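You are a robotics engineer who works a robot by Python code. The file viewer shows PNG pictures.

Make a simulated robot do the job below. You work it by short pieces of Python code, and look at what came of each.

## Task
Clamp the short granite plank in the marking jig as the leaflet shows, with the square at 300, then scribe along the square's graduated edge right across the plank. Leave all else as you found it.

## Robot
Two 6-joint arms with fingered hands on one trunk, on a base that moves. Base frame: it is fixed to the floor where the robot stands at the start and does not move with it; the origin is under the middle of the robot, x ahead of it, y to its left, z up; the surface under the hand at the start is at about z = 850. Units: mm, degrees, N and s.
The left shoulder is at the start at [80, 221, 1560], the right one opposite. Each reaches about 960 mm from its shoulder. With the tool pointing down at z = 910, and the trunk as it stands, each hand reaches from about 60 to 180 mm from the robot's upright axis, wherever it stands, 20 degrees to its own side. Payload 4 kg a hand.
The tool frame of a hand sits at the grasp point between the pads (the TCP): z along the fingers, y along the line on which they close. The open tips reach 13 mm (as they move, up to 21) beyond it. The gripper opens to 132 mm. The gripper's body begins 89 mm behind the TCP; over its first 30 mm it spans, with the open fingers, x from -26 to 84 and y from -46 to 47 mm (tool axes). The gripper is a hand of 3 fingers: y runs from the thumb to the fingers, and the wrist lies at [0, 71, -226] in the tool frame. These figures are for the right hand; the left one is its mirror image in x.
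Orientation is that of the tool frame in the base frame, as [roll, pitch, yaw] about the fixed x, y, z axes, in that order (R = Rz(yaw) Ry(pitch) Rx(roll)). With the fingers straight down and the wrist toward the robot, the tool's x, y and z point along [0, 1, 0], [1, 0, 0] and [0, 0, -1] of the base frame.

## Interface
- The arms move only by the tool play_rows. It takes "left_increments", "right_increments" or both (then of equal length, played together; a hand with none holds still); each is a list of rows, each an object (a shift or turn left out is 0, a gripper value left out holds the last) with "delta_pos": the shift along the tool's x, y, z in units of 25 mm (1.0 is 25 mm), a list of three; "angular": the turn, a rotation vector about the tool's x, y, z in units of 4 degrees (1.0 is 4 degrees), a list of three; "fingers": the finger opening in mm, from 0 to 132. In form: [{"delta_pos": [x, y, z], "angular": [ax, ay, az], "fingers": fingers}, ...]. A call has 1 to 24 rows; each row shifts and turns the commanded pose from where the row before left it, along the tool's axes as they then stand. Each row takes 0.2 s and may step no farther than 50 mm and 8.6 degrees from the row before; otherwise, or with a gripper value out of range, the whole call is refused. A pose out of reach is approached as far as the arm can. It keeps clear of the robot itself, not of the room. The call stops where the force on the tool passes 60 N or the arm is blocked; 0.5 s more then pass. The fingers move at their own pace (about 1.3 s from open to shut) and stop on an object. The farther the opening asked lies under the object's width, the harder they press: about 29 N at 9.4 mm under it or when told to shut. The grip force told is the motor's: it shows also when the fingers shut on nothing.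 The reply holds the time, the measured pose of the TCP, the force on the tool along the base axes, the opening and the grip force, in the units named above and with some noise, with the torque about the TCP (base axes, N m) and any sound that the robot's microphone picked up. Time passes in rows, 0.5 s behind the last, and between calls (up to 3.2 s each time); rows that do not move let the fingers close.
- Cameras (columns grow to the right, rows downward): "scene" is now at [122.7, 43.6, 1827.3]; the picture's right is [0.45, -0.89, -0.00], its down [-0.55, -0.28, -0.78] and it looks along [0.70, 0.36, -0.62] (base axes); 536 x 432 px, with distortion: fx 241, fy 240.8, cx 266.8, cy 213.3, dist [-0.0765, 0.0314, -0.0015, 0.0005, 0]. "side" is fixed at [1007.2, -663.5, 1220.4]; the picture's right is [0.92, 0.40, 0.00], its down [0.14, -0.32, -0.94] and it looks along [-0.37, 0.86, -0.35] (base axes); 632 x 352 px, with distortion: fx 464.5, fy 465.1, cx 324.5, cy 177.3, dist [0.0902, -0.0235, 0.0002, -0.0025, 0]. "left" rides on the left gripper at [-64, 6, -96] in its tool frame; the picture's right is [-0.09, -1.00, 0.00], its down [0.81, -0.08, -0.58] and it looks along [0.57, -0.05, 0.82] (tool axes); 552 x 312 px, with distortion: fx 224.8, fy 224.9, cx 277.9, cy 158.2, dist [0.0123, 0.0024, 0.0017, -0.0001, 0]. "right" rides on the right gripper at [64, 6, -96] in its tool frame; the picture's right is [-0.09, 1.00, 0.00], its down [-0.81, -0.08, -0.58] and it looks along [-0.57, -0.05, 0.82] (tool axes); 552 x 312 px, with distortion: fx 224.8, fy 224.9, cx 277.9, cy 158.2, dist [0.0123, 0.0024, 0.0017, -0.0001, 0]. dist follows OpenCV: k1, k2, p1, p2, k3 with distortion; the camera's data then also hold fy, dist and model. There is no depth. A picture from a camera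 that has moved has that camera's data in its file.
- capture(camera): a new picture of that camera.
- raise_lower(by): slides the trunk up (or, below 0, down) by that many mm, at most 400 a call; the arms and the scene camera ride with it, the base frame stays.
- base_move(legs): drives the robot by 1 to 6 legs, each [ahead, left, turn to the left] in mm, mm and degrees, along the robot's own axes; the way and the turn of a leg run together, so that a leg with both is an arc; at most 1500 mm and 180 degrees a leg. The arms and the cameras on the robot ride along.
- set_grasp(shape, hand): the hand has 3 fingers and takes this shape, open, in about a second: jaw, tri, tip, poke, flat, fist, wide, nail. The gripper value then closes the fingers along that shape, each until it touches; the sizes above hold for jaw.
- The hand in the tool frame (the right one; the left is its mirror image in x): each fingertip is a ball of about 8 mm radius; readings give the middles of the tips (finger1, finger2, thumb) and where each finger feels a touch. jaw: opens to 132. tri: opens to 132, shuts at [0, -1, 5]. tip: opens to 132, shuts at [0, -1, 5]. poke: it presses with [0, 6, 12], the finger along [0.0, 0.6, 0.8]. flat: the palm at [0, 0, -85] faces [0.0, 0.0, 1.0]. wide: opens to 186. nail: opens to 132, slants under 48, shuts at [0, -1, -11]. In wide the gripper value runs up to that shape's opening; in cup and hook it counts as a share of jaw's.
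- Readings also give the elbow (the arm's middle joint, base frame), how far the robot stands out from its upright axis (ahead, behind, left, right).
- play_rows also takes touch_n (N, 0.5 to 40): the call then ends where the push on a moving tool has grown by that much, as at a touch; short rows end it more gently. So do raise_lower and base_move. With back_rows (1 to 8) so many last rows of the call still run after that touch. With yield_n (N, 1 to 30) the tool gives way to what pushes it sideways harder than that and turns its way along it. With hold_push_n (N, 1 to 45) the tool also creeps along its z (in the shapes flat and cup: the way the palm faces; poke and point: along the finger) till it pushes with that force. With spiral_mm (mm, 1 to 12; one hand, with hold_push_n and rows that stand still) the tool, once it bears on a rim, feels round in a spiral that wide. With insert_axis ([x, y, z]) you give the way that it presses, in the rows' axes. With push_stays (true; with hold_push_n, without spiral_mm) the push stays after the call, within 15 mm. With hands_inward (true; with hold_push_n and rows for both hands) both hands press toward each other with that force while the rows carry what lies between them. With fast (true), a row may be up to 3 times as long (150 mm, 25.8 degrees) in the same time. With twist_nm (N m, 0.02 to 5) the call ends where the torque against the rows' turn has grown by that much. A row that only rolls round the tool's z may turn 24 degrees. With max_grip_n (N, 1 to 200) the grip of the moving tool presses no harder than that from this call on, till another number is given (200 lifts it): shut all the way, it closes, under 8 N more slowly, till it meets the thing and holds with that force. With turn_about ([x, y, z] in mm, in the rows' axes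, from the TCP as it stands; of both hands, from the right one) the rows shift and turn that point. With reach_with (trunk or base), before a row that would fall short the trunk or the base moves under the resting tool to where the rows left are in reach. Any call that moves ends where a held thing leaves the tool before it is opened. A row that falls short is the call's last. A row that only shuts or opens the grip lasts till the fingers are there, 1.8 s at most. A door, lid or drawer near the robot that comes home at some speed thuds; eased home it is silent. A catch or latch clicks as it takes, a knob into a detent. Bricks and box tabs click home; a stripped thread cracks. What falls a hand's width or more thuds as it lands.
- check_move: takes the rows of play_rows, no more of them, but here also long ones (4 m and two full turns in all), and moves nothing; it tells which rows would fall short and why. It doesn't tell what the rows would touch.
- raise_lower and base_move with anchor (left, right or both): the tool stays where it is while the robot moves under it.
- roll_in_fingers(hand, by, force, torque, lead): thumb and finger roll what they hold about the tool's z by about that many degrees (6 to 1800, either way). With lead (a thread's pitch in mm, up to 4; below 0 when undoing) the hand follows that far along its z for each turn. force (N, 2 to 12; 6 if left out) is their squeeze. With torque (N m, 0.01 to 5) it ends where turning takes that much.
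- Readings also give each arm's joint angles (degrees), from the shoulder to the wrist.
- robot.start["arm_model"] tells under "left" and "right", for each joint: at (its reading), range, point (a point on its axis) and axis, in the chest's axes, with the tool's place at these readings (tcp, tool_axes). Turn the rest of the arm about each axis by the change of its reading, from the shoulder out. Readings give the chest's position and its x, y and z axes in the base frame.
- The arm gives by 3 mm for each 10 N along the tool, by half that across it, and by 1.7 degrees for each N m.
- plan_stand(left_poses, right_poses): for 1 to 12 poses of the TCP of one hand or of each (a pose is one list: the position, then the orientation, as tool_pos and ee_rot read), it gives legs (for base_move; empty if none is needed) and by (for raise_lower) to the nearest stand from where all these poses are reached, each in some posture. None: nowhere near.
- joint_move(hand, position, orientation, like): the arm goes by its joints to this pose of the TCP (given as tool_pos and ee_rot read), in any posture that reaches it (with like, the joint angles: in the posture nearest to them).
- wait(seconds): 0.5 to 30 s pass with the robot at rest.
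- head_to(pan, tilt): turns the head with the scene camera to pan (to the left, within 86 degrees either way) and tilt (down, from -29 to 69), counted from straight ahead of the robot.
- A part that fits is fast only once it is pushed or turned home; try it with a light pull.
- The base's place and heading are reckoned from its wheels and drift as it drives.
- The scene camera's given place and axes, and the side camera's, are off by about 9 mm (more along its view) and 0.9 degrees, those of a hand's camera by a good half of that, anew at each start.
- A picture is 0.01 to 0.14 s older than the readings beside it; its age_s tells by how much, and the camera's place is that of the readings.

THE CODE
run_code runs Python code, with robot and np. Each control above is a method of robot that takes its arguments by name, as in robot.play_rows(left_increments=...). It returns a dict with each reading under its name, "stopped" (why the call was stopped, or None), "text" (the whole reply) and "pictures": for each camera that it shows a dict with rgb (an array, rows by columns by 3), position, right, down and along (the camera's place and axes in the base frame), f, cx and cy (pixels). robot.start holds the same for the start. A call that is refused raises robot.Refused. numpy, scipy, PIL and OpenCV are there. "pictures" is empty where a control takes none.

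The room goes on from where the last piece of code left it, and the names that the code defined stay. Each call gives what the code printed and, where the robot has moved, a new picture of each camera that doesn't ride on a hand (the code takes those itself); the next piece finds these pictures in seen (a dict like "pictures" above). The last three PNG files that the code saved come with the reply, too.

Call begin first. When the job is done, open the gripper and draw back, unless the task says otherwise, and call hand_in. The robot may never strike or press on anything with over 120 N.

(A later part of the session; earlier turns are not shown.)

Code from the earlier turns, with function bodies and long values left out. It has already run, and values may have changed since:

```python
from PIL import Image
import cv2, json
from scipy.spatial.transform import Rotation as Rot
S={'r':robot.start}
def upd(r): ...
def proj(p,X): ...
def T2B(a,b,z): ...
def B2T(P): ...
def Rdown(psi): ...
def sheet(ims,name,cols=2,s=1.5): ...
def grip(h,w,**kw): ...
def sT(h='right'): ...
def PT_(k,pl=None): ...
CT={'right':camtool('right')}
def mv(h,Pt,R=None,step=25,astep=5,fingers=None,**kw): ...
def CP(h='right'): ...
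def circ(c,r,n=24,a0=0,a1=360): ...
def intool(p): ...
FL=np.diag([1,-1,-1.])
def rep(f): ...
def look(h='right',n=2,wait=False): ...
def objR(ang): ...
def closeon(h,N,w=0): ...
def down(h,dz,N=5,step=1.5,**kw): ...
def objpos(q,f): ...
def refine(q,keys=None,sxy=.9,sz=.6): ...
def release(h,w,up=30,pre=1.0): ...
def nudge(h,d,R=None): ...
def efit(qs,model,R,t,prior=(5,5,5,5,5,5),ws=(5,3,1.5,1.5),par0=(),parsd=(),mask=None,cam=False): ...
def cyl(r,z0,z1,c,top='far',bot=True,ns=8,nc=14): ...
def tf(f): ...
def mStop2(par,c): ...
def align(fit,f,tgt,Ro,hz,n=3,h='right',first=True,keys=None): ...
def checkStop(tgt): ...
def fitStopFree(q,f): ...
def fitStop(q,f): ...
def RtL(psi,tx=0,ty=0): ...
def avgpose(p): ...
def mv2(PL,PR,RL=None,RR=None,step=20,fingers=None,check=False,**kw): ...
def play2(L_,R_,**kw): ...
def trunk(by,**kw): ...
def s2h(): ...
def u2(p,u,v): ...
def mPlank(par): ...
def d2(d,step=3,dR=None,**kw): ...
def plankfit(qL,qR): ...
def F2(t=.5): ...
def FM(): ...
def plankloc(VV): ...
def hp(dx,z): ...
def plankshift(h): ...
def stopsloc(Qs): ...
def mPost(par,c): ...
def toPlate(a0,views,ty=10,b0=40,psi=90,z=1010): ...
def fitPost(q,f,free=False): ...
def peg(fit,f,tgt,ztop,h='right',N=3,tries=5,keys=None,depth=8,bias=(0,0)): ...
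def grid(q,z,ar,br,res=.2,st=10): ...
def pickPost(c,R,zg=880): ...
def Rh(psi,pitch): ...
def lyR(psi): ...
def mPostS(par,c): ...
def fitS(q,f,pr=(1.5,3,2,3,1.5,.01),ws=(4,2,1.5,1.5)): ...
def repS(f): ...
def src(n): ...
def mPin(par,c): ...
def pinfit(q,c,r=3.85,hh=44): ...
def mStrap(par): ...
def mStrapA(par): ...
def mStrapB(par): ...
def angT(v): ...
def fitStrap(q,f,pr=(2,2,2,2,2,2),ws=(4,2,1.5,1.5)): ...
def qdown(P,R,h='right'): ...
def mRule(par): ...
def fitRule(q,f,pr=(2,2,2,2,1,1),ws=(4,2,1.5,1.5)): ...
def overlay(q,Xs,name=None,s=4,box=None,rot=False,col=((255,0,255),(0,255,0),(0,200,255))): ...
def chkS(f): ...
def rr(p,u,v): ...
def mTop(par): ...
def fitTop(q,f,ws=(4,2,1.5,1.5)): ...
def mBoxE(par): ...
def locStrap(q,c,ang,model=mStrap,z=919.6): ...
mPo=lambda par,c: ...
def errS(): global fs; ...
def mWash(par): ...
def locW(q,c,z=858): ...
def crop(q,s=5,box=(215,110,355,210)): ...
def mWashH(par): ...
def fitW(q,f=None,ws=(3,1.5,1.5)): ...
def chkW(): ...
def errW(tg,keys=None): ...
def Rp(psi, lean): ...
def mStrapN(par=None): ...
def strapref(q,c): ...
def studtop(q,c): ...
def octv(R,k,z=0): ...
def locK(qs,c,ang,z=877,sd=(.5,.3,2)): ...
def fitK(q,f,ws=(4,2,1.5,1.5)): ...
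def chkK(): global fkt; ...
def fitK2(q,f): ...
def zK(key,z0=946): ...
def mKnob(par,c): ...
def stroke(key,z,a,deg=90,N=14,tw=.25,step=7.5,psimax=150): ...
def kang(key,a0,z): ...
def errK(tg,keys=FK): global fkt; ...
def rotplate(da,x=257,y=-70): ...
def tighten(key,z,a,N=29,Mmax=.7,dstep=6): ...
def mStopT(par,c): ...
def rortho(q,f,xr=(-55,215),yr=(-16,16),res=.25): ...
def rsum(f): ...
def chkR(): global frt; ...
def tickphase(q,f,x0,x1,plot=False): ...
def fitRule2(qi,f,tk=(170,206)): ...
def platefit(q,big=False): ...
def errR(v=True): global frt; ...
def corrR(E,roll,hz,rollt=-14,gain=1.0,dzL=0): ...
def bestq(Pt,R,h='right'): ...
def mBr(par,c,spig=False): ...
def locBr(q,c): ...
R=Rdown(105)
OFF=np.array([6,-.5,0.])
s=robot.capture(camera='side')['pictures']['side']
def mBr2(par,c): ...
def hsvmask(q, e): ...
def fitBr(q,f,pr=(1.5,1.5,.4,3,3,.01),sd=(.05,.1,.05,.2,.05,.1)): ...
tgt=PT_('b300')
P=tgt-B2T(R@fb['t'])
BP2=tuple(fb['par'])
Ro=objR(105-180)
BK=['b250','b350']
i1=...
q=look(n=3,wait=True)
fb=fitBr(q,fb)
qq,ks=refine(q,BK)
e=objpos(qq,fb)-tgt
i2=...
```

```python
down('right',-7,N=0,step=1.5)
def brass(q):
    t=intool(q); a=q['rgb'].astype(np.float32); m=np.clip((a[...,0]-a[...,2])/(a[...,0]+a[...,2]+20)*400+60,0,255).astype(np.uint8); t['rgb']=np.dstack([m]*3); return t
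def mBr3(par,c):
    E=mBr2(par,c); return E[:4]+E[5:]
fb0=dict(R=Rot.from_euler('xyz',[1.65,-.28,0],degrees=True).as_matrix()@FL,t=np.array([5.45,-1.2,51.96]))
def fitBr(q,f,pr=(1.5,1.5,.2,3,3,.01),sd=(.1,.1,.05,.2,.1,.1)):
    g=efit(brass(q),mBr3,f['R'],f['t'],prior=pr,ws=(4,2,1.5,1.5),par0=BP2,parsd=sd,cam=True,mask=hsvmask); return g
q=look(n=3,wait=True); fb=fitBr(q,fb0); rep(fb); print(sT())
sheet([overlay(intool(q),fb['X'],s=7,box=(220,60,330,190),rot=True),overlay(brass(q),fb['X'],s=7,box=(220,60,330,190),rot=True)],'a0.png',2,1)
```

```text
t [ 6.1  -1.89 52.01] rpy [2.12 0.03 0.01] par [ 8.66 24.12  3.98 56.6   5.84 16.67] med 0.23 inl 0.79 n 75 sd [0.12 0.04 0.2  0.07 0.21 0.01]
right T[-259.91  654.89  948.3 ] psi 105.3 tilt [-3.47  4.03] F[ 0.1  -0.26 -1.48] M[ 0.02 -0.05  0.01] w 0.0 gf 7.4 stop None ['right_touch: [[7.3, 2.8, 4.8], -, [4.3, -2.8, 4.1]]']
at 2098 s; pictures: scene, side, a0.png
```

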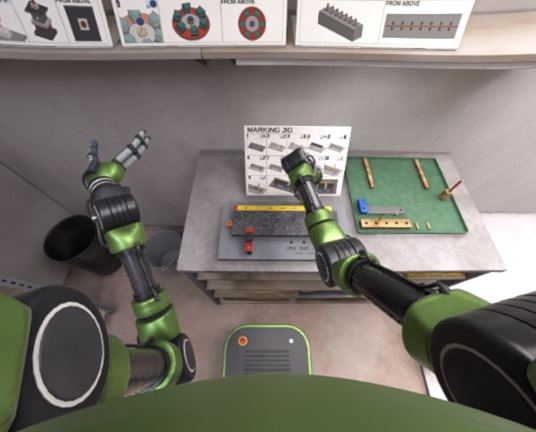

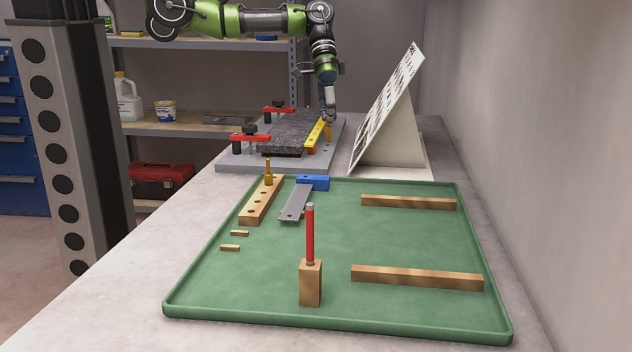

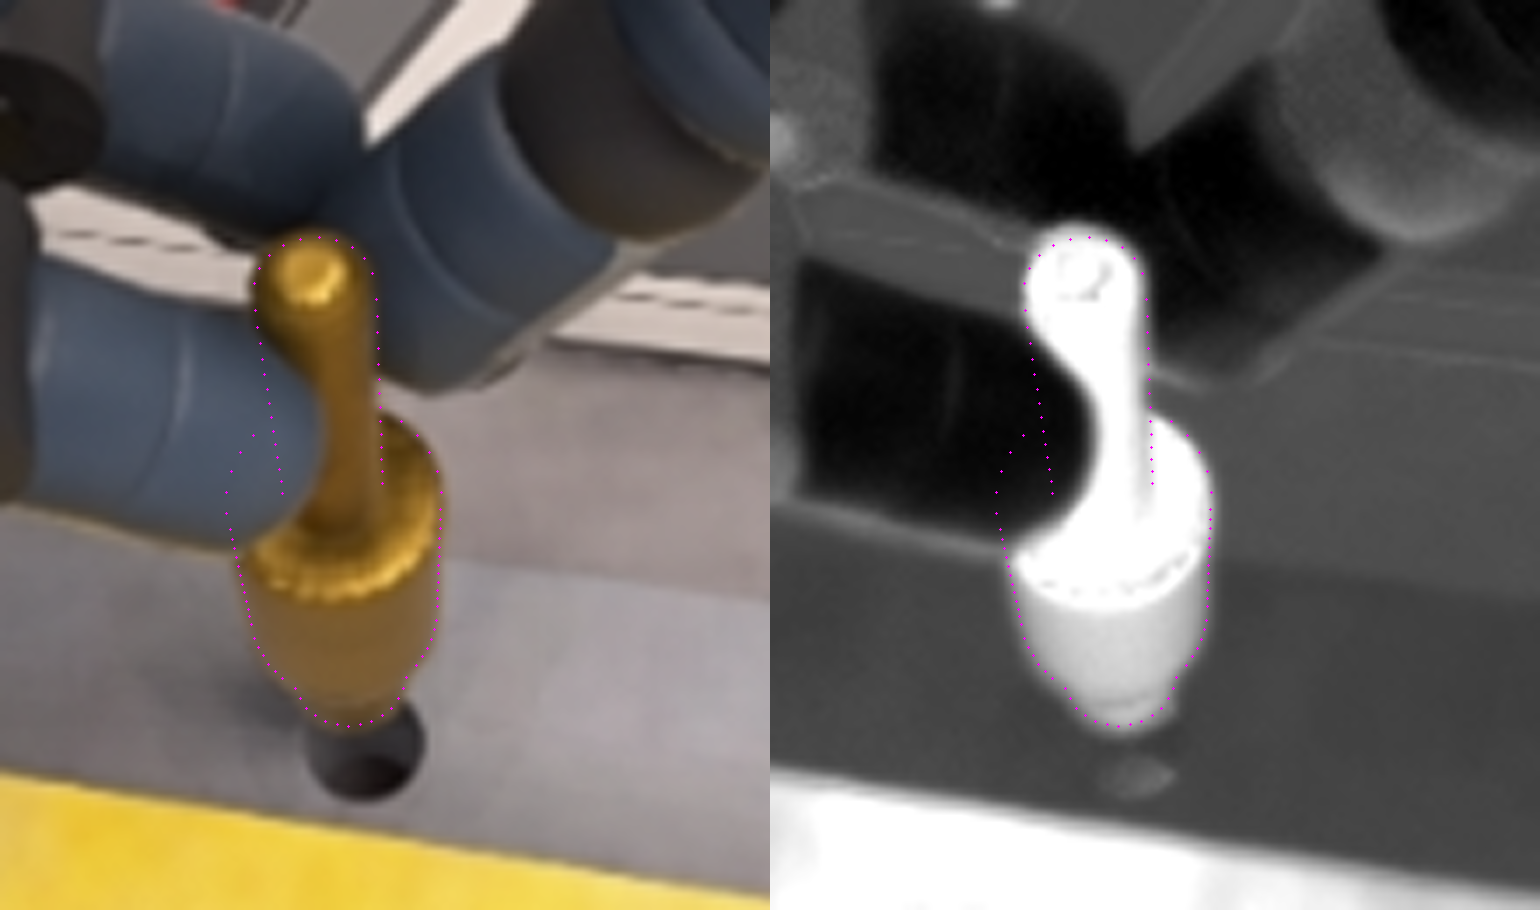

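```python
def brass(q):
    t=intool(q); a=q['rgb'].astype(np.float32); m=np.clip((a[...,0]-a[...,2])*1.5+60,0,255).astype(np.uint8); t['rgb']=np.dstack([m]*3); return t
fb=fitBr(q,fb); rep(fb)
fb,q=align(fitBr,fb,tgt,Ro,19.5,n=3,keys=BK); rep(fb)
def showBr(fb,tgt,keys):
    q=look(n=3,wait=True); fb=fitBr(q,fb); qq,ks=refine(q,keys); e=objpos(qq,fb)-tgt; rep(fb); print('err',e,ks,'tip',B2T(qq['tp']+qq['tR']@(fb['t']+fb['R']@[0,0,-16.6]))-tgt)
    return fb,e,overlay(qq,[fb['X']@qq['tR'].T+qq['tp'],np.array([T2B(*p) for p in circ(tgt,6.05,30)[0]])],s=7,box=(220,60,330,190),rot=True)
fb,e,i1=showBr(fb,tgt,BK); sheet([i1],'a0.png',1,1); print(sT())
```

```text
t [ 6.39 -1.89 52.08] rpy [2.52 0.47 0.03] par [ 8.77 24.15  3.94 56.49  5.9  16.68] med 0.15 inl 0.81 n 75 sd [0.11 0.04 0.2  0.08 0.19 0.01]
  err [-0.61  1.35 21.95] ang [0.51 0.65 0.11] ['b250', 'b350']
  err [-0.96 -0.54 18.67] ang [-0.04 -0.07  0.1 ] ['b250', 'b350']
  err [-1.11 -0.68 18.71] ang [ 0.17 -0.01  0.09] ['b250', 'b350']
t [ 5.54 -1.7  52.24] rpy [ 2.26 -0.33 -0.  ] par [ 8.8  24.13  3.94 56.55  5.96 16.67] med 0.16 inl 0.79 n 73 sd [0.11 0.04 0.2  0.09 0.18 0.01]
t [ 5.55 -1.69 52.29] rpy [ 2.14 -0.11  0.  ] par [ 8.81 24.14  3.93 56.51  5.94 16.68] med 0.12 inl 0.82 n 71 sd [0.11 0.04 0.2  0.08 0.18 0.01]
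err [ 0.02  0.06 19.24] ['b250', 'b350'] tip [-0.02  0.02  2.64]
right T[-258.61  655.75  943.7 ] psi 105.0 tilt [-2.17 -0.79] F[ 0.18 -0.07 -1.14] M[ 0.01 -0.01  0.01] w 0.0 gf 7.1 stop None ['right_touch: [[8.0, 3.0, 4.8], -, [3.9, -2.9, 4.5]]']
at 2101 s; pictures: scene, side, a0.png
```

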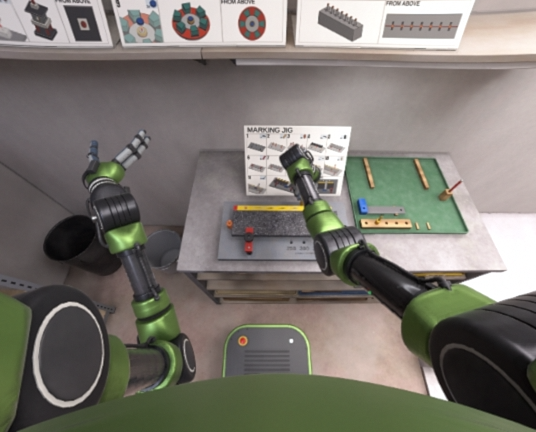

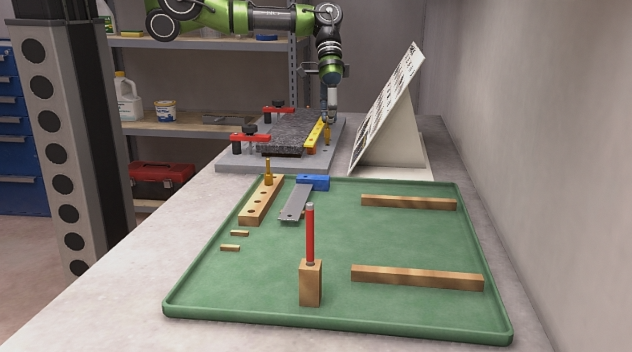

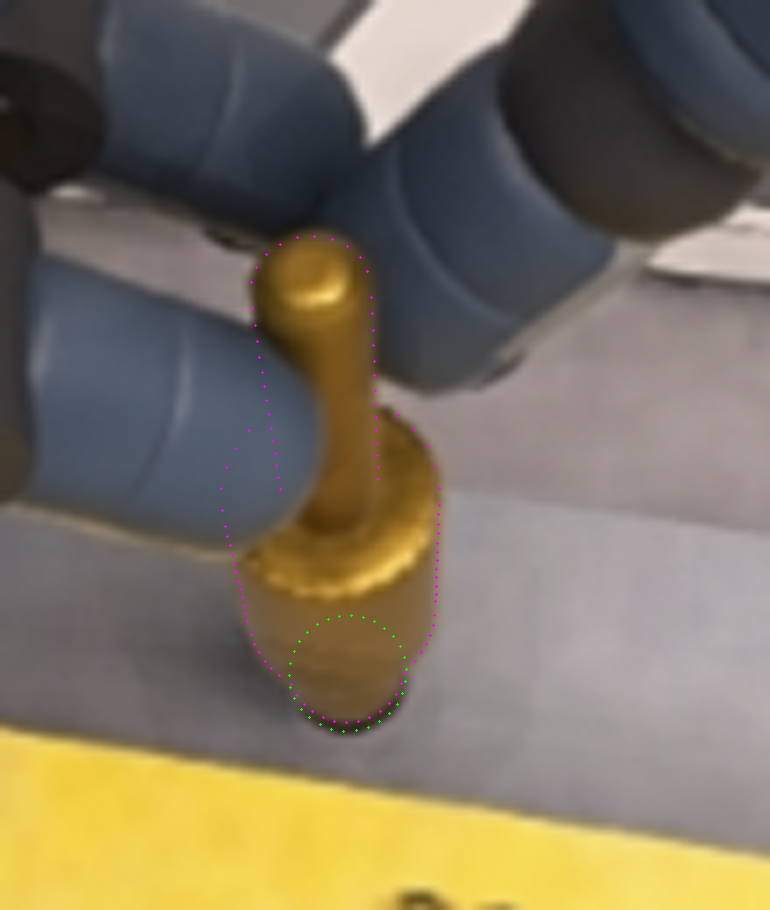

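```python
r=down('right',21,N=3,step=1); print(sT())
q=look(n=3,wait=True); qq,ks=refine(q,BK); print(objpos(qq,fb)-tgt,ks)
overlay(qq,[fb['X']@qq['tR'].T+qq['tp'],np.array([T2B(*p) for p in circ(tgt,8.8,30)[0]])],'a0.png',s=7,box=(220,60,330,190),rot=True); print(sT())
```

```text
right T[-257.68  655.37  921.3 ] psi 105.0 tilt [-2.2  -0.69] F[0.85 0.06 0.8 ] M[0.03 0.   0.  ] w 0.0 gf 7.2 stop None ['right_touch: [[7.9, 2.8, 5.2], -, [3.9, -2.2, 3.8]]']
[ 0.93  0.63 -3.25] ['b350']
right T[-257.32  655.16  921.1 ] psi 105.0 tilt [-2.17 -0.79] F[-0.27  0.33  1.82] M[-0.04  0.03  0.02] w 0.0 gf 6.8 stop None ['right_touch: [[8.2, 2.5, 4.7], -, [3.6, -2.6, 4.2]]']
at 2106 s; pictures: scene, side, a0.png
```

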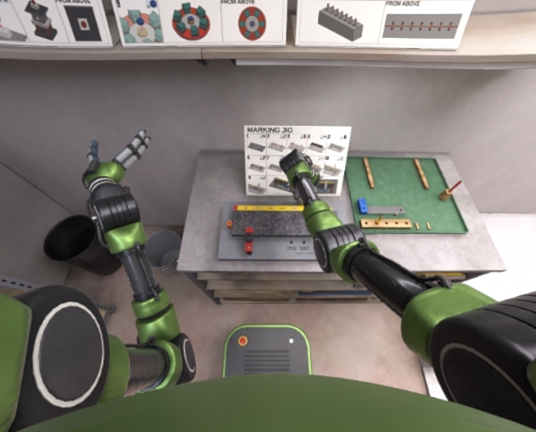

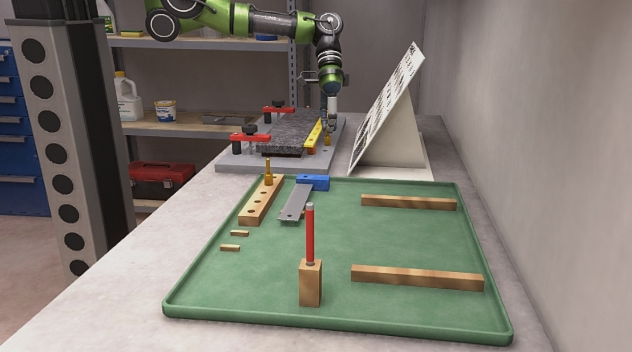

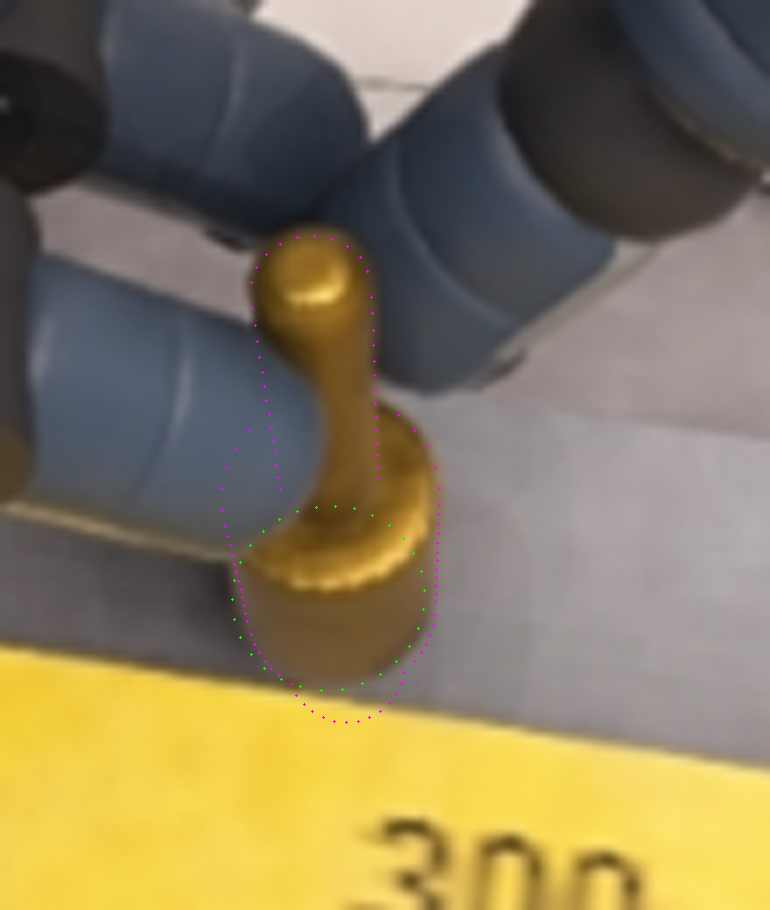

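```python
r=down('right',2,N=2.5,step=.7); print(sT())
release('right',24,up=35,pre=.5); print(sT())
q=look(n=3,wait=True); qq,ks=refine(q,BK)
f=efit(qq,mBr,objR(0),T2B(*tgt),prior=(1,1,2,2,2,.01),ws=(4,3,1.5,1.5),par0=(8.8,24.1,3.85,56),parsd=(.1,.1,.1,.01),cam=True); print(tf(f)-tgt,f['x'],f['par'],f['med'],ks)
overlay(qq,f['X'],'a0.png',s=6,box=(200,60,350,200),rot=True)
mv('right',(CP()[0],CP()[1]-10,1000)); mv('right',(-40,600,1000),Rdown(105))
R=Rdown(105); c=np.array([50.,570,874.8])
P=c-B2T(R@OFF); mv('right',(P[0],P[1],960),R); q=look(n=3,wait=True); f=locBr(q,c); c=tf(f)
overlay(q,f['X'],'a1.png',s=6,box=(200,60,350,200),rot=True)
```

```text
right T[-259.    656.18  920.8 ] psi 105.0 tilt [-2.2  -0.69] F[-0.86  0.98  4.2 ] M[-0.03 -0.01 -0.02] w 0.0 gf 7.3 stop None ['right_touch: [[8.3, 3.0, 4.7], -, [4.0, -2.7, 4.0]]']
right T[-258.62  655.34  954.2 ] psi 105.0 tilt [-2.17 -0.79] F[-0.94 -0.35 -0.8 ] M[-0.02  0.03  0.  ] w 24.6 gf 0.0 stop None []
[ 0.44  1.28 -5.18] [ 0.44  1.28 -5.18 -0.2  -0.84  0.  ] [ 8.48 24.08  3.94 56.  ] 0.1978495322604415 ['b250', 'b350']
pin [ 48.97 569.   874.66] [ 8.63 24.17  3.79 56.  ] [-0.31 -0.27  0.  ] 0.27 0.65
at 2117 s; pictures: scene, side, a0.png, a1.png
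```

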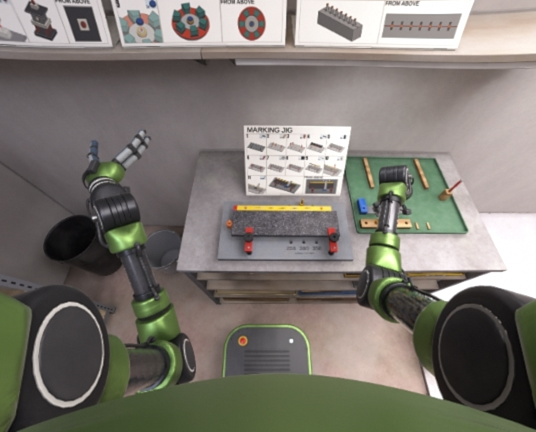

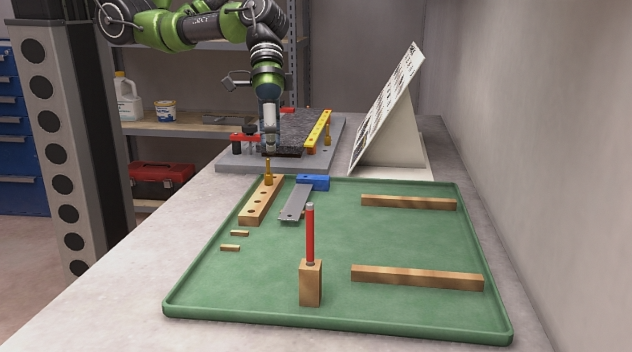

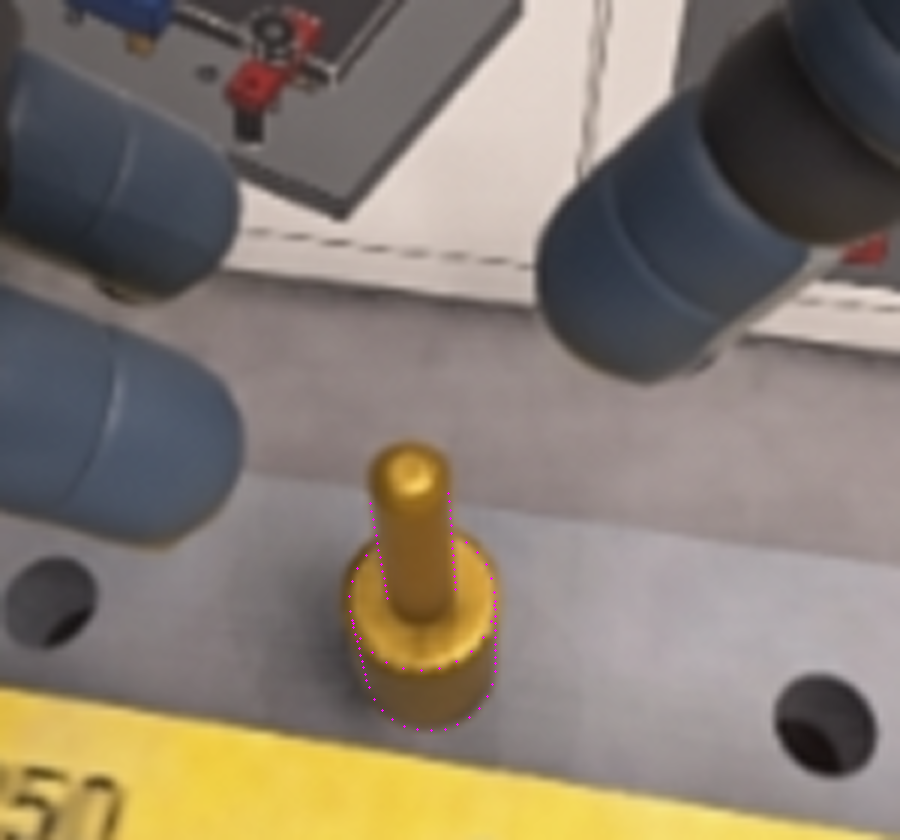

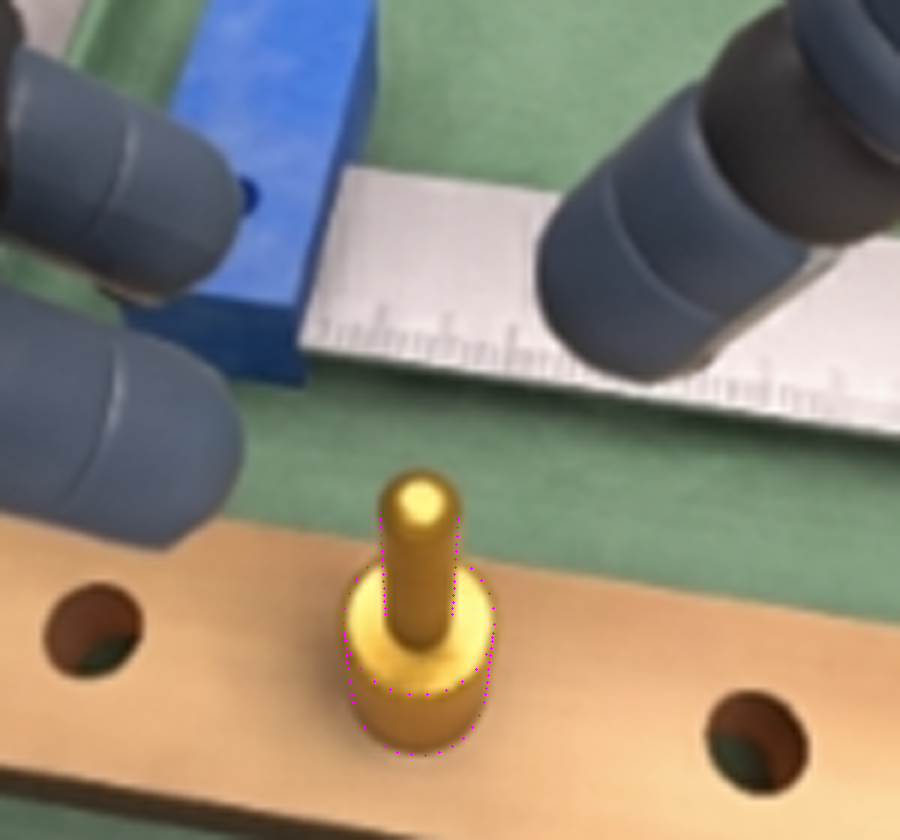

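```python
top=B2T(f['t']+f['R']@[0,0,48]); P=top-B2T(R@OFF)
mv('right',(P[0],P[1],942),R); r=mv('right',(P[0],P[1],927.5),step=3,touch_n=3); print(sT())
for i in range(3):
    q=look(n=3,wait=True); f=locBr(q,c); top=f['t']+f['R']@[0,0,48]; it=q['tR'].T@(top-q['tp']); print('in tool',it)
    d=it-np.array([6,-.6,4.3])
    if np.linalg.norm(d[:2])<.8 and abs(d[2])<1.3: break
    nudge('right',B2T(q['tR']@d)*.8)
grip('right',10); closeon('right',7); print(S['r']['right_fingertips'])
fb=dict(R=Rot.from_euler('xyz',[2,0,0],degrees=True).as_matrix()@FL,t=q['tR'].T@(f['t']-q['tp'])); print(fb['t'])
r=down('right',-8,N=4,step=1.5); upd(robot.wait(seconds=2)); print(sT())
if not r['stopped']:
    r=down('right',-14,N=4,step=1.5); print(sT())
    r=down('right',-8,N=0,step=2); upd(robot.wait(seconds=1)); print(sT()); print(S['r']['right_fingertips'])
q=look(n=3); overlay(intool(q),fb0['X'] if 'X' in fb0 else np.zeros((1,3)),'a0.png',s=6,box=(220,60,330,200),rot=True)
```

```text
right T[ 48.41 576.07 929.  ] psi 105.2 tilt [-0. -0.] F[-0.11 -0.38  0.  ] M[ 0.01 -0.01  0.01] w 24.6 gf 0.1 stop None []
pin [ 50.22 569.69 874.73] [ 8.87 24.09  3.72 56.  ] [ 0.06 -0.35  0.  ] 0.17 0.74
in tool [ 6.15 -0.    6.06]
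pin [ 49.62 569.39 874.74] [ 8.87 24.06  3.8  56.  ] [ 0.16 -0.4   0.  ] 0.24 0.65
in tool [ 6.51 -0.77  4.7 ]
right T[ 48.23 574.77 927.2 ] psi 105.2 tilt [-0. -0.] F[-0.09 -0.41  0.05] M[-0.02  0.02 -0.02] w 1.8 gf 7.1 stop None ['right_touch: [[8.1, 3.6, 5.1], -, [3.5, -3.7, 2.6]]']
[[12.2, 9.0, 4.6], [-13.0, 2.2, 2.9], [0.0, -9.4, 3.2]]
[ 6.45 -1.13 52.69]
right T[ 48.29 573.92 934.6 ] psi 105.2 tilt [-0. -0.] F[-0.19  0.27 -0.92] M[ 0.01  0.04 -0.01] w 0.6 gf 6.9 stop None ['right_touch: [[8.7, 2.9, 4.5], -, [2.9, -2.4, 4.0]]']
right T[ 49.22 575.31 948.5 ] psi 105.3 tilt [-0. -0.] F[0.12 0.07 0.  ] M[0.03 0.01 0.02] w 0.5 gf 6.9 stop None ['right_touch: [[7.3, 3.5, 5.1], -, [3.3, -3.2, 4.1]]']
right T[ 49.63 574.57 955.8 ] psi 105.3 tilt [-0. -0.] F[ 0.42  0.04 -0.95] M[-0.02  0.02  0.01] w 0.5 gf 6.9 stop None ['right_touch: [[7.9, 2.6, 5.1], -, [3.2, -3.3, 3.7]]']
[[12.5, 7.4, 4.5], [-13.0, 2.2, 2.9], [-0.3, -9.1, 3.7]]
at 2133 s; pictures: scene, side, a0.png
```

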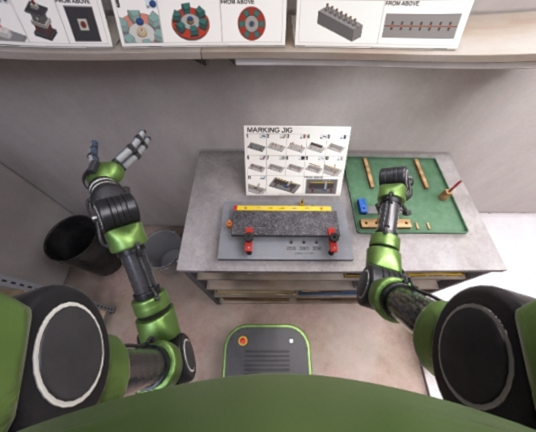

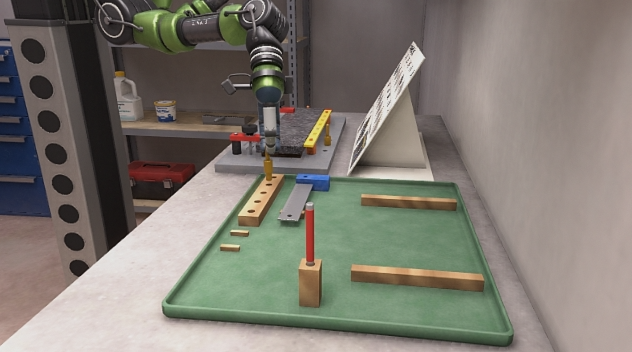

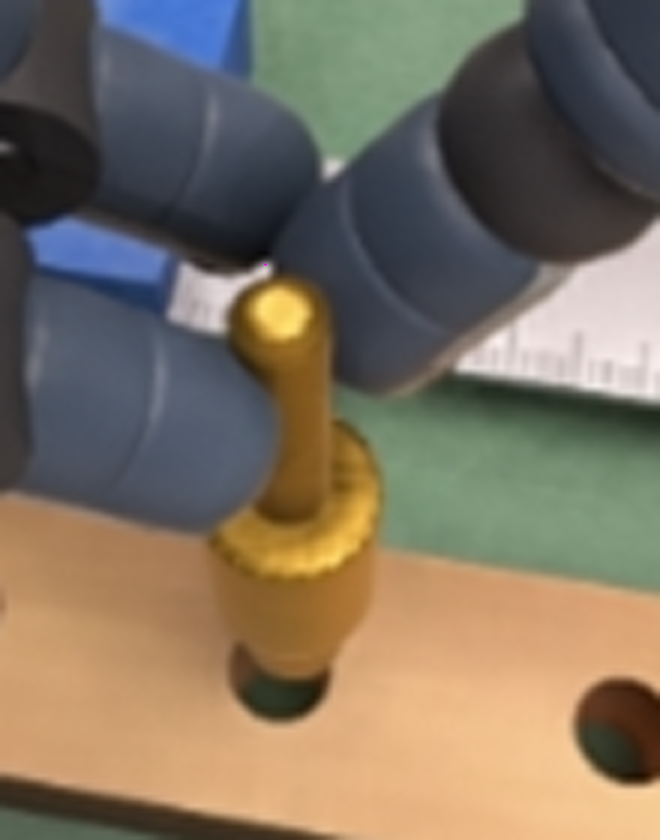

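```python
down('right',-72,N=0,step=6)
mv('right',(-250,540,1028),step=10); print(sT())
tgt=PT_('f300'); P=tgt-B2T(R@fb['t']); FK2=['f250','f350']
mv('right',(P[0],P[1],1010),step=8)
mv('right',(P[0],P[1],P[2]+45),step=8); print(sT())
q=look(n=3,wait=True); fb['t'][2]-=.8; fb=fitBr(q,fb); rep(fb)
fb,q=align(fitBr,fb,tgt,Ro,19.5,n=3,keys=FK2); rep(fb)
fb,e,i1=showBr(fb,tgt,FK2); sheet([i1],'a0.png',1,1); print(sT())
```

```text
right T[-249.25  540.86 1029.  ] psi 105.2 tilt [-0.03  0.1 ] F[-0.18 -0.26 -1.1 ] M[-0.02 -0.03  0.02] w 0.5 gf 7.4 stop None ['right_touch: [[7.3, 3.2, 5.4], -, [3.2, -2.9, 3.3]]']
right T[-258.78  490.39  971.2 ] psi 105.3 tilt [-0.03  0.1 ] F[ 0.29 -0.09 -0.6 ] M[ 0.01 -0.   -0.01] w 0.5 gf 6.3 stop None ['right_touch: [[8.7, 3.4, 4.8], -, [3.2, -2.8, 3.7]]']
t [ 5.67 -1.9  51.97] rpy [ 1.54 -2.19 -0.07] par [ 8.71 24.17  3.89 56.4   5.99 16.69] med 0.17 inl 0.80 n 75 sd [0.11 0.04 0.2  0.08 0.17 0.01]
  err [ 0.56  0.55 19.12] ang [ 0.21  0.06 -0.11] ['f250', 'f350']
  err [-0.24  0.   19.24] ang [ 0.36  0.   -0.11] ['f250', 'f350']
  err [-0.09  0.49 18.61] ang [ 0.13  0.2  -0.13] ['f250', 'f350']
t [ 5.23 -1.78 52.13] rpy [ 1.41 -2.63 -0.08] par [ 8.79 24.18  3.94 56.41  5.98 16.69] med 0.22 inl 0.78 n 72 sd [0.11 0.04 0.2  0.07 0.17 0.01]
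t [ 5.01 -1.78 52.2 ] rpy [ 1.27 -2.67 -0.08] par [ 8.78 24.17  3.91 56.42  5.97 16.69] med 0.22 inl 0.79 n 72 sd [0.1  0.04 0.2  0.08 0.17 0.01]
err [ 0.94 -0.   18.74] ['f250', 'f350'] tip [0.85 0.02 2.14]
right T[-257.92  489.41  942.1 ] psi 104.8 tilt [-0.81 -2.8 ] F[-0.1   0.01 -0.93] M[ 0.03 -0.02 -0.01] w 0.5 gf 7.0 stop None ['right_touch: [[7.9, 3.9, 5.3], -, [3.7, -2.9, 4.0]]']
at 2150 s; pictures: scene, side, a0.png
```

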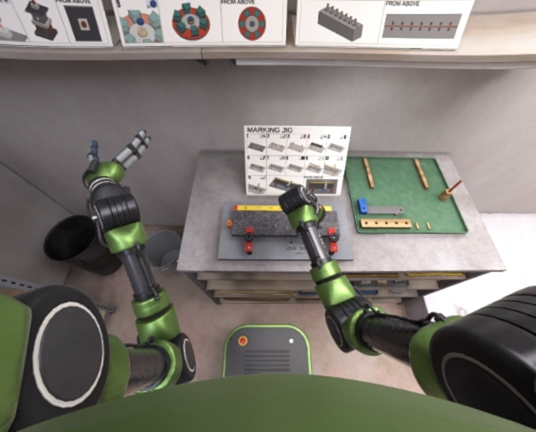

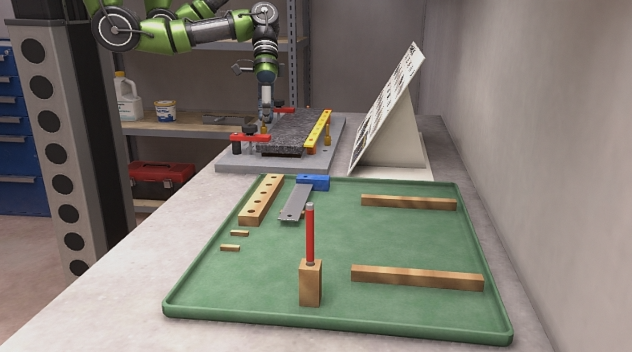

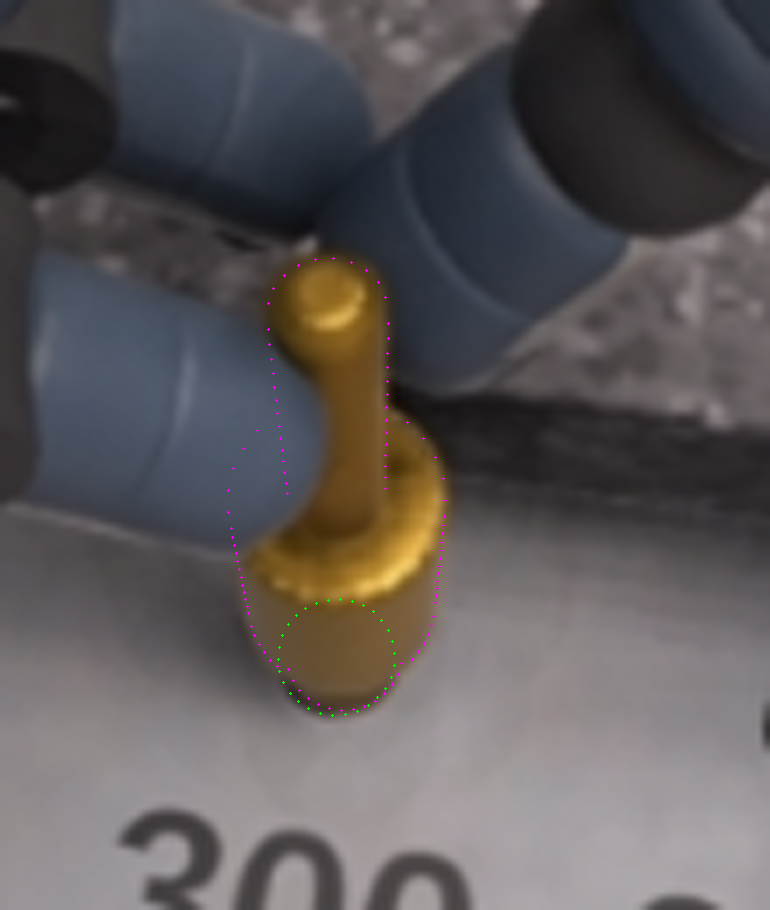

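```python
nudge('right',(-.5,.1,.3)); fb,e,i1=showBr(fb,tgt,FK2)
r=down('right',23,N=3,step=1); print(sT())
q=look(n=3,wait=True); qq,ks=refine(q,FK2); print(objpos(qq,fb)-tgt,ks)
i2=overlay(qq,[fb['X']@qq['tR'].T+qq['tp'],np.array([T2B(*p) for p in circ(tgt,8.8,30)[0]])],s=7,box=(220,60,330,190),rot=True); print(sT()); sheet([i1,i2],'a0.png',2,1)
```

```text
t [ 5.06 -1.85 52.27] rpy [ 1.42 -2.63 -0.08] par [ 8.77 24.15  3.92 56.47  5.94 16.68] med 0.21 inl 0.79 n 73 sd [0.11 0.05 0.2  0.08 0.17 0.01]
err [ 0.27 -0.11 18.96] ['f250', 'f350'] tip [ 0.22 -0.07  2.36]
right T[-259.51  489.67  940.1 ] psi 104.8 tilt [-0.81 -2.8 ] F[ 0.19 -0.06 -0.1 ] M[0.02 0.02 0.  ] w 0.0 gf 6.8 stop stopped in row 6 (right hand): the held thing left the tool; the commanded pose is now the measured one ['stopped in row 6 (right hand): the held thing left the tool; the commanded pose is now the measured one']
[ 0.26  0.72 15.98] ['f250', 'f350']
right T[-259.68  489.1   940.6 ] psi 104.8 tilt [-0.81 -2.8 ] F[-0.2   0.26 -0.11] M[-0.01  0.   -0.03] w 0.0 gf 6.9 stop None []
at 2153 s; pictures: scene, side, a0.png
```

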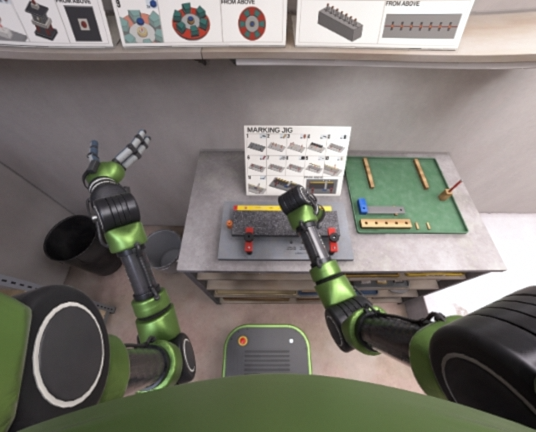

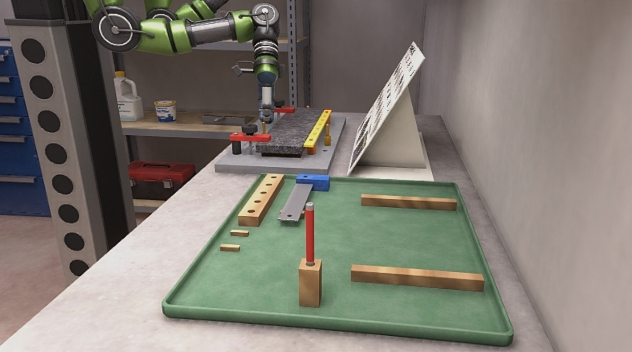

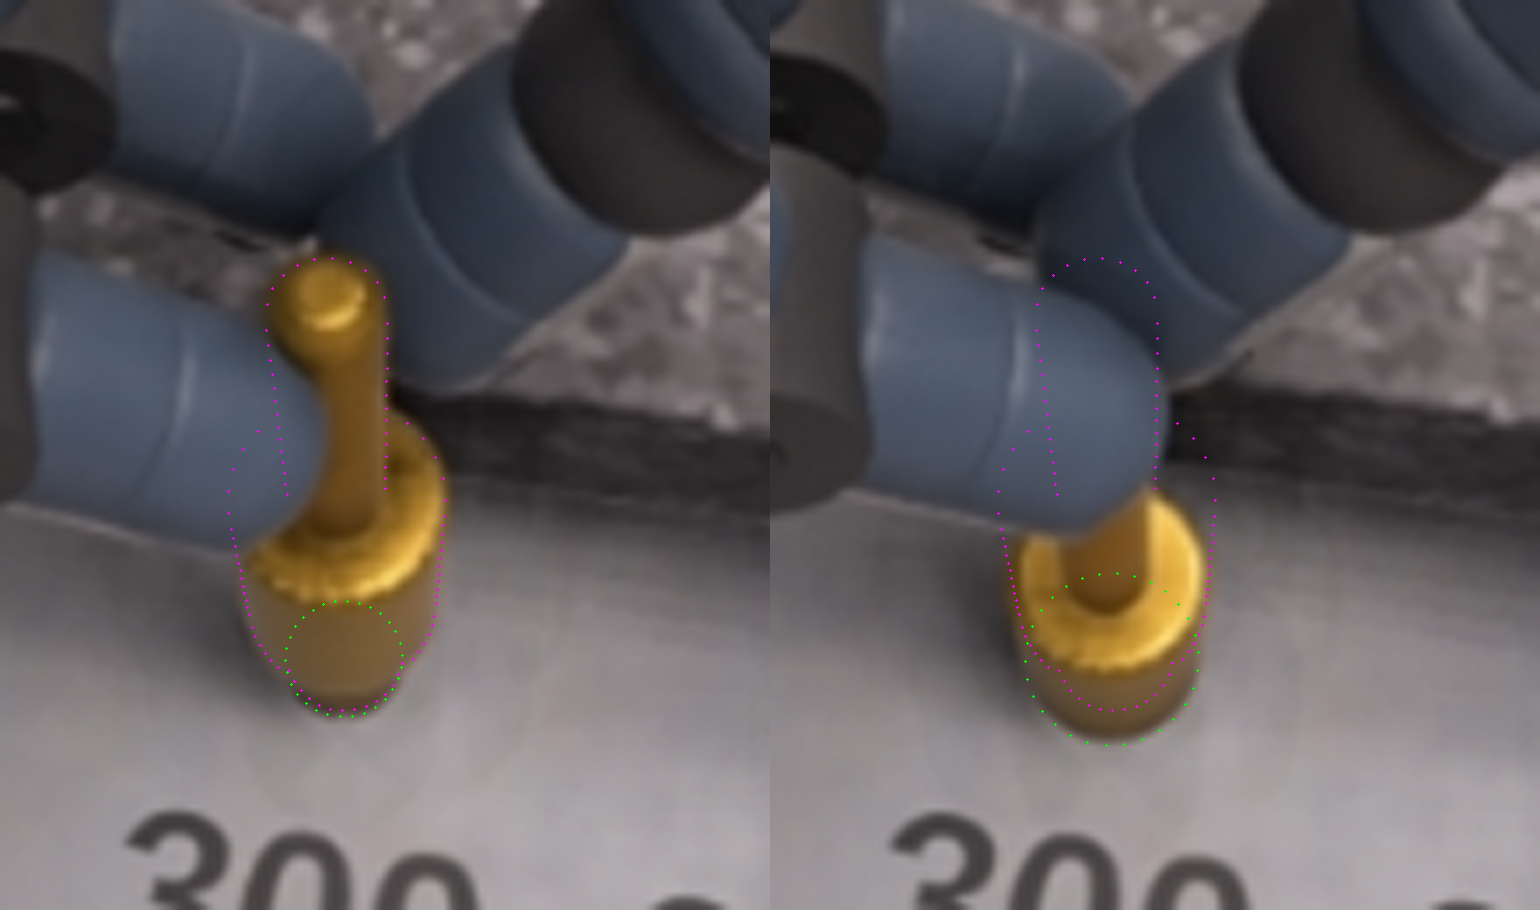

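```python
down('right',-15,N=0,step=3); grip('right',70,max_grip_n=15)
V=[]
for P in [(-300,470,975),(-215,470,985),(-258,440,975)]:
    mv('right',P,Rdown(105)); q=look(n=3,wait=True); V.append(refine(q,FK2)[0])
f1=efit(V,mBr,objR(0),T2B(*PT_('f300')),prior=(1,1,2,2,2,.01),ws=(4,3,1.5,1.5),par0=(8.8,24.1,3.85,56),parsd=(.05,.1,.1,.01),cam=True); print(f1['x'],f1['par'],f1['med'])
ims=[]
for p,X in zip(V,f1['Xs']):
    u,v=proj(p,T2B(*PT_('f300'))+[0,0,28])[0].astype(int); ims.append(overlay(p,X,s=6,box=(u-40,v-40,u+40,v+40),rot=True))
V2=[]
for P in [(-320,640,975),(-200,640,975),(-258,640,985)]:
    mv('right',P,Rdown(105)); q=look(n=3,wait=True); V2.append(refine(q,BK)[0])
f2=efit(V2,mBr,objR(0),T2B(*PT_('b300')),prior=(1,1,2,2,2,.01),ws=(4,3,1.5,1.5),par0=(8.8,24.1,3.85,56),parsd=(.05,.1,.1,.01),cam=True); print(f2['x'],f2['par'],f2['med'])
for p,X in zip(V2,f2['Xs']):
    u,v=proj(p,T2B(*PT_('b300'))+[0,0,28])[0].astype(int); ims.append(overlay(p,X,s=6,box=(u-40,v-40,u+40,v+40),rot=True))
sheet(ims,'a0.png',3,1)
```

```text
[-0.04  0.72 -0.94  0.48 -0.01  0.  ] [ 8.63 24.03  4.07 56.  ] 0.26336311292327064
[ 0.3   0.25 -0.    0.25 -0.   -0.  ] [ 8.76 24.06  3.82 56.  ] 0.14295541437072523
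at 2167 s; pictures: scene, side, a0.png
```

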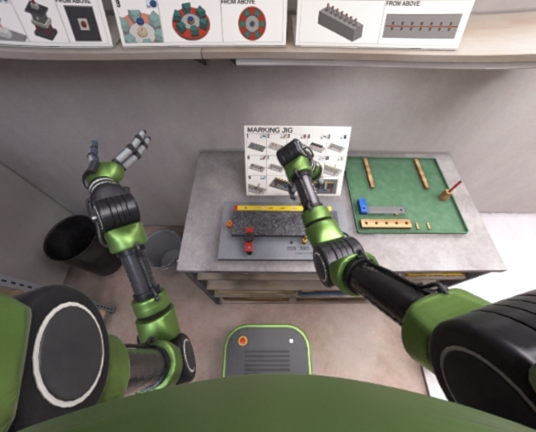

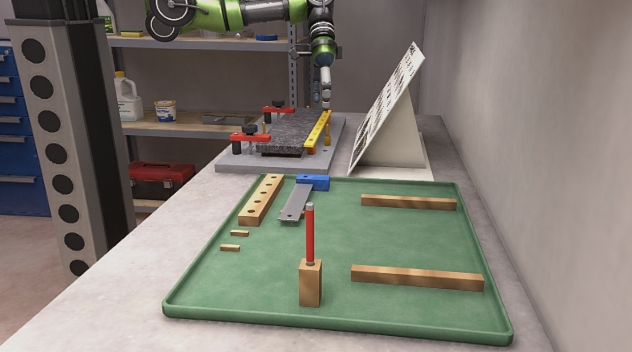

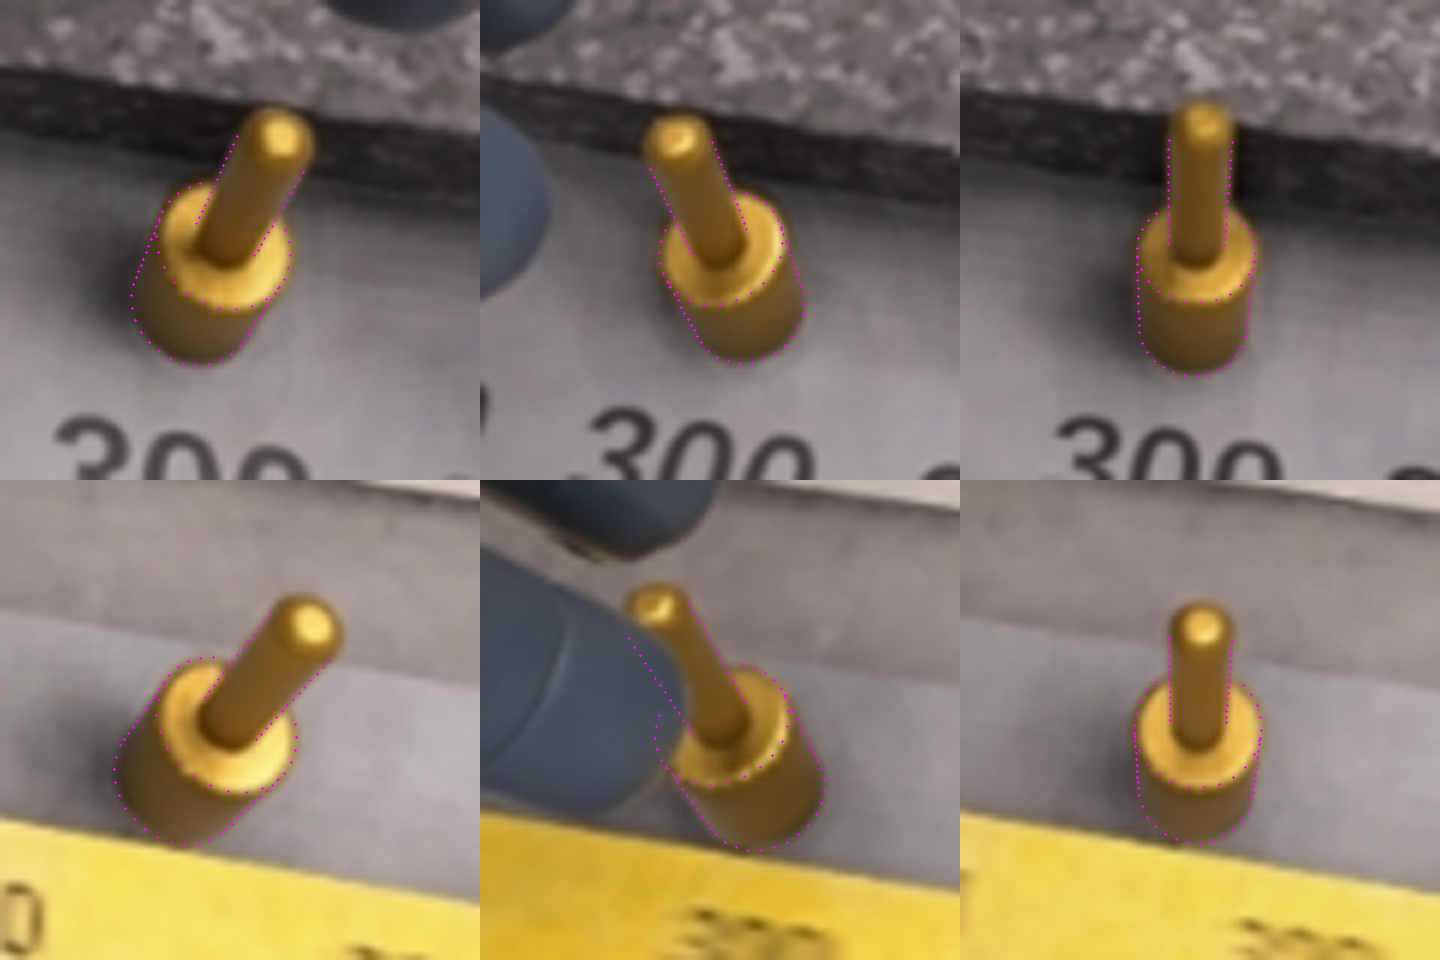

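```python
grip('right',110)
mv('right',(-100,620,1000),Rdown(105))
W=[]
for P,psi in [((10,660,960),100),((70,640,945),95),((150,640,945),90),((100,590,950),90)]:
    r=mv('right',P,Rdown(psi)); print(sT()); W.append(look(n=3,wait=True))
sheet([w['rgb'][::-1,::-1] for w in W[:2]],'a0.png',1,2); sheet([w['rgb'][::-1,::-1] for w in W[2:]],'a1.png',1,2)
Image.fromarray(np.vstack([grid(W[0],879.6,(-20,60),(600,710),res=.2)])).save('a2.png')
```

```text
right T[  9.08 659.48 961.6 ] psi 100.0 tilt [-0.06 -0.21] F[0.06 0.19 0.4 ] M[ 0.03 -0.01  0.  ] w 110.2 gf 0.0 stop None []
right T[ 70.65 639.89 946.6 ] psi 95.0 tilt [-0.03  0.4 ] F[ 0.27 -0.5   0.2 ] M[ 0.02 -0.01  0.  ] w 110.2 gf 0.0 stop None []
right T[148.89 639.97 945.1 ] psi 89.7 tilt [-0.1 -0.5] F[ 1.13 -0.75  1.3 ] M[-0.01 -0.03 -0.01] w 110.2 gf 0.0 stop None []
right T[ 98.16 588.77 950.9 ] psi 90.3 tilt [0.5 0. ] F[-0.26  0.18 -0.3 ] M[-0.03  0.01  0.06] w 110.2 gf 0.1 stop None []
at 2178 s; pictures: scene, side, a0.png, a1.png, a2.png
```

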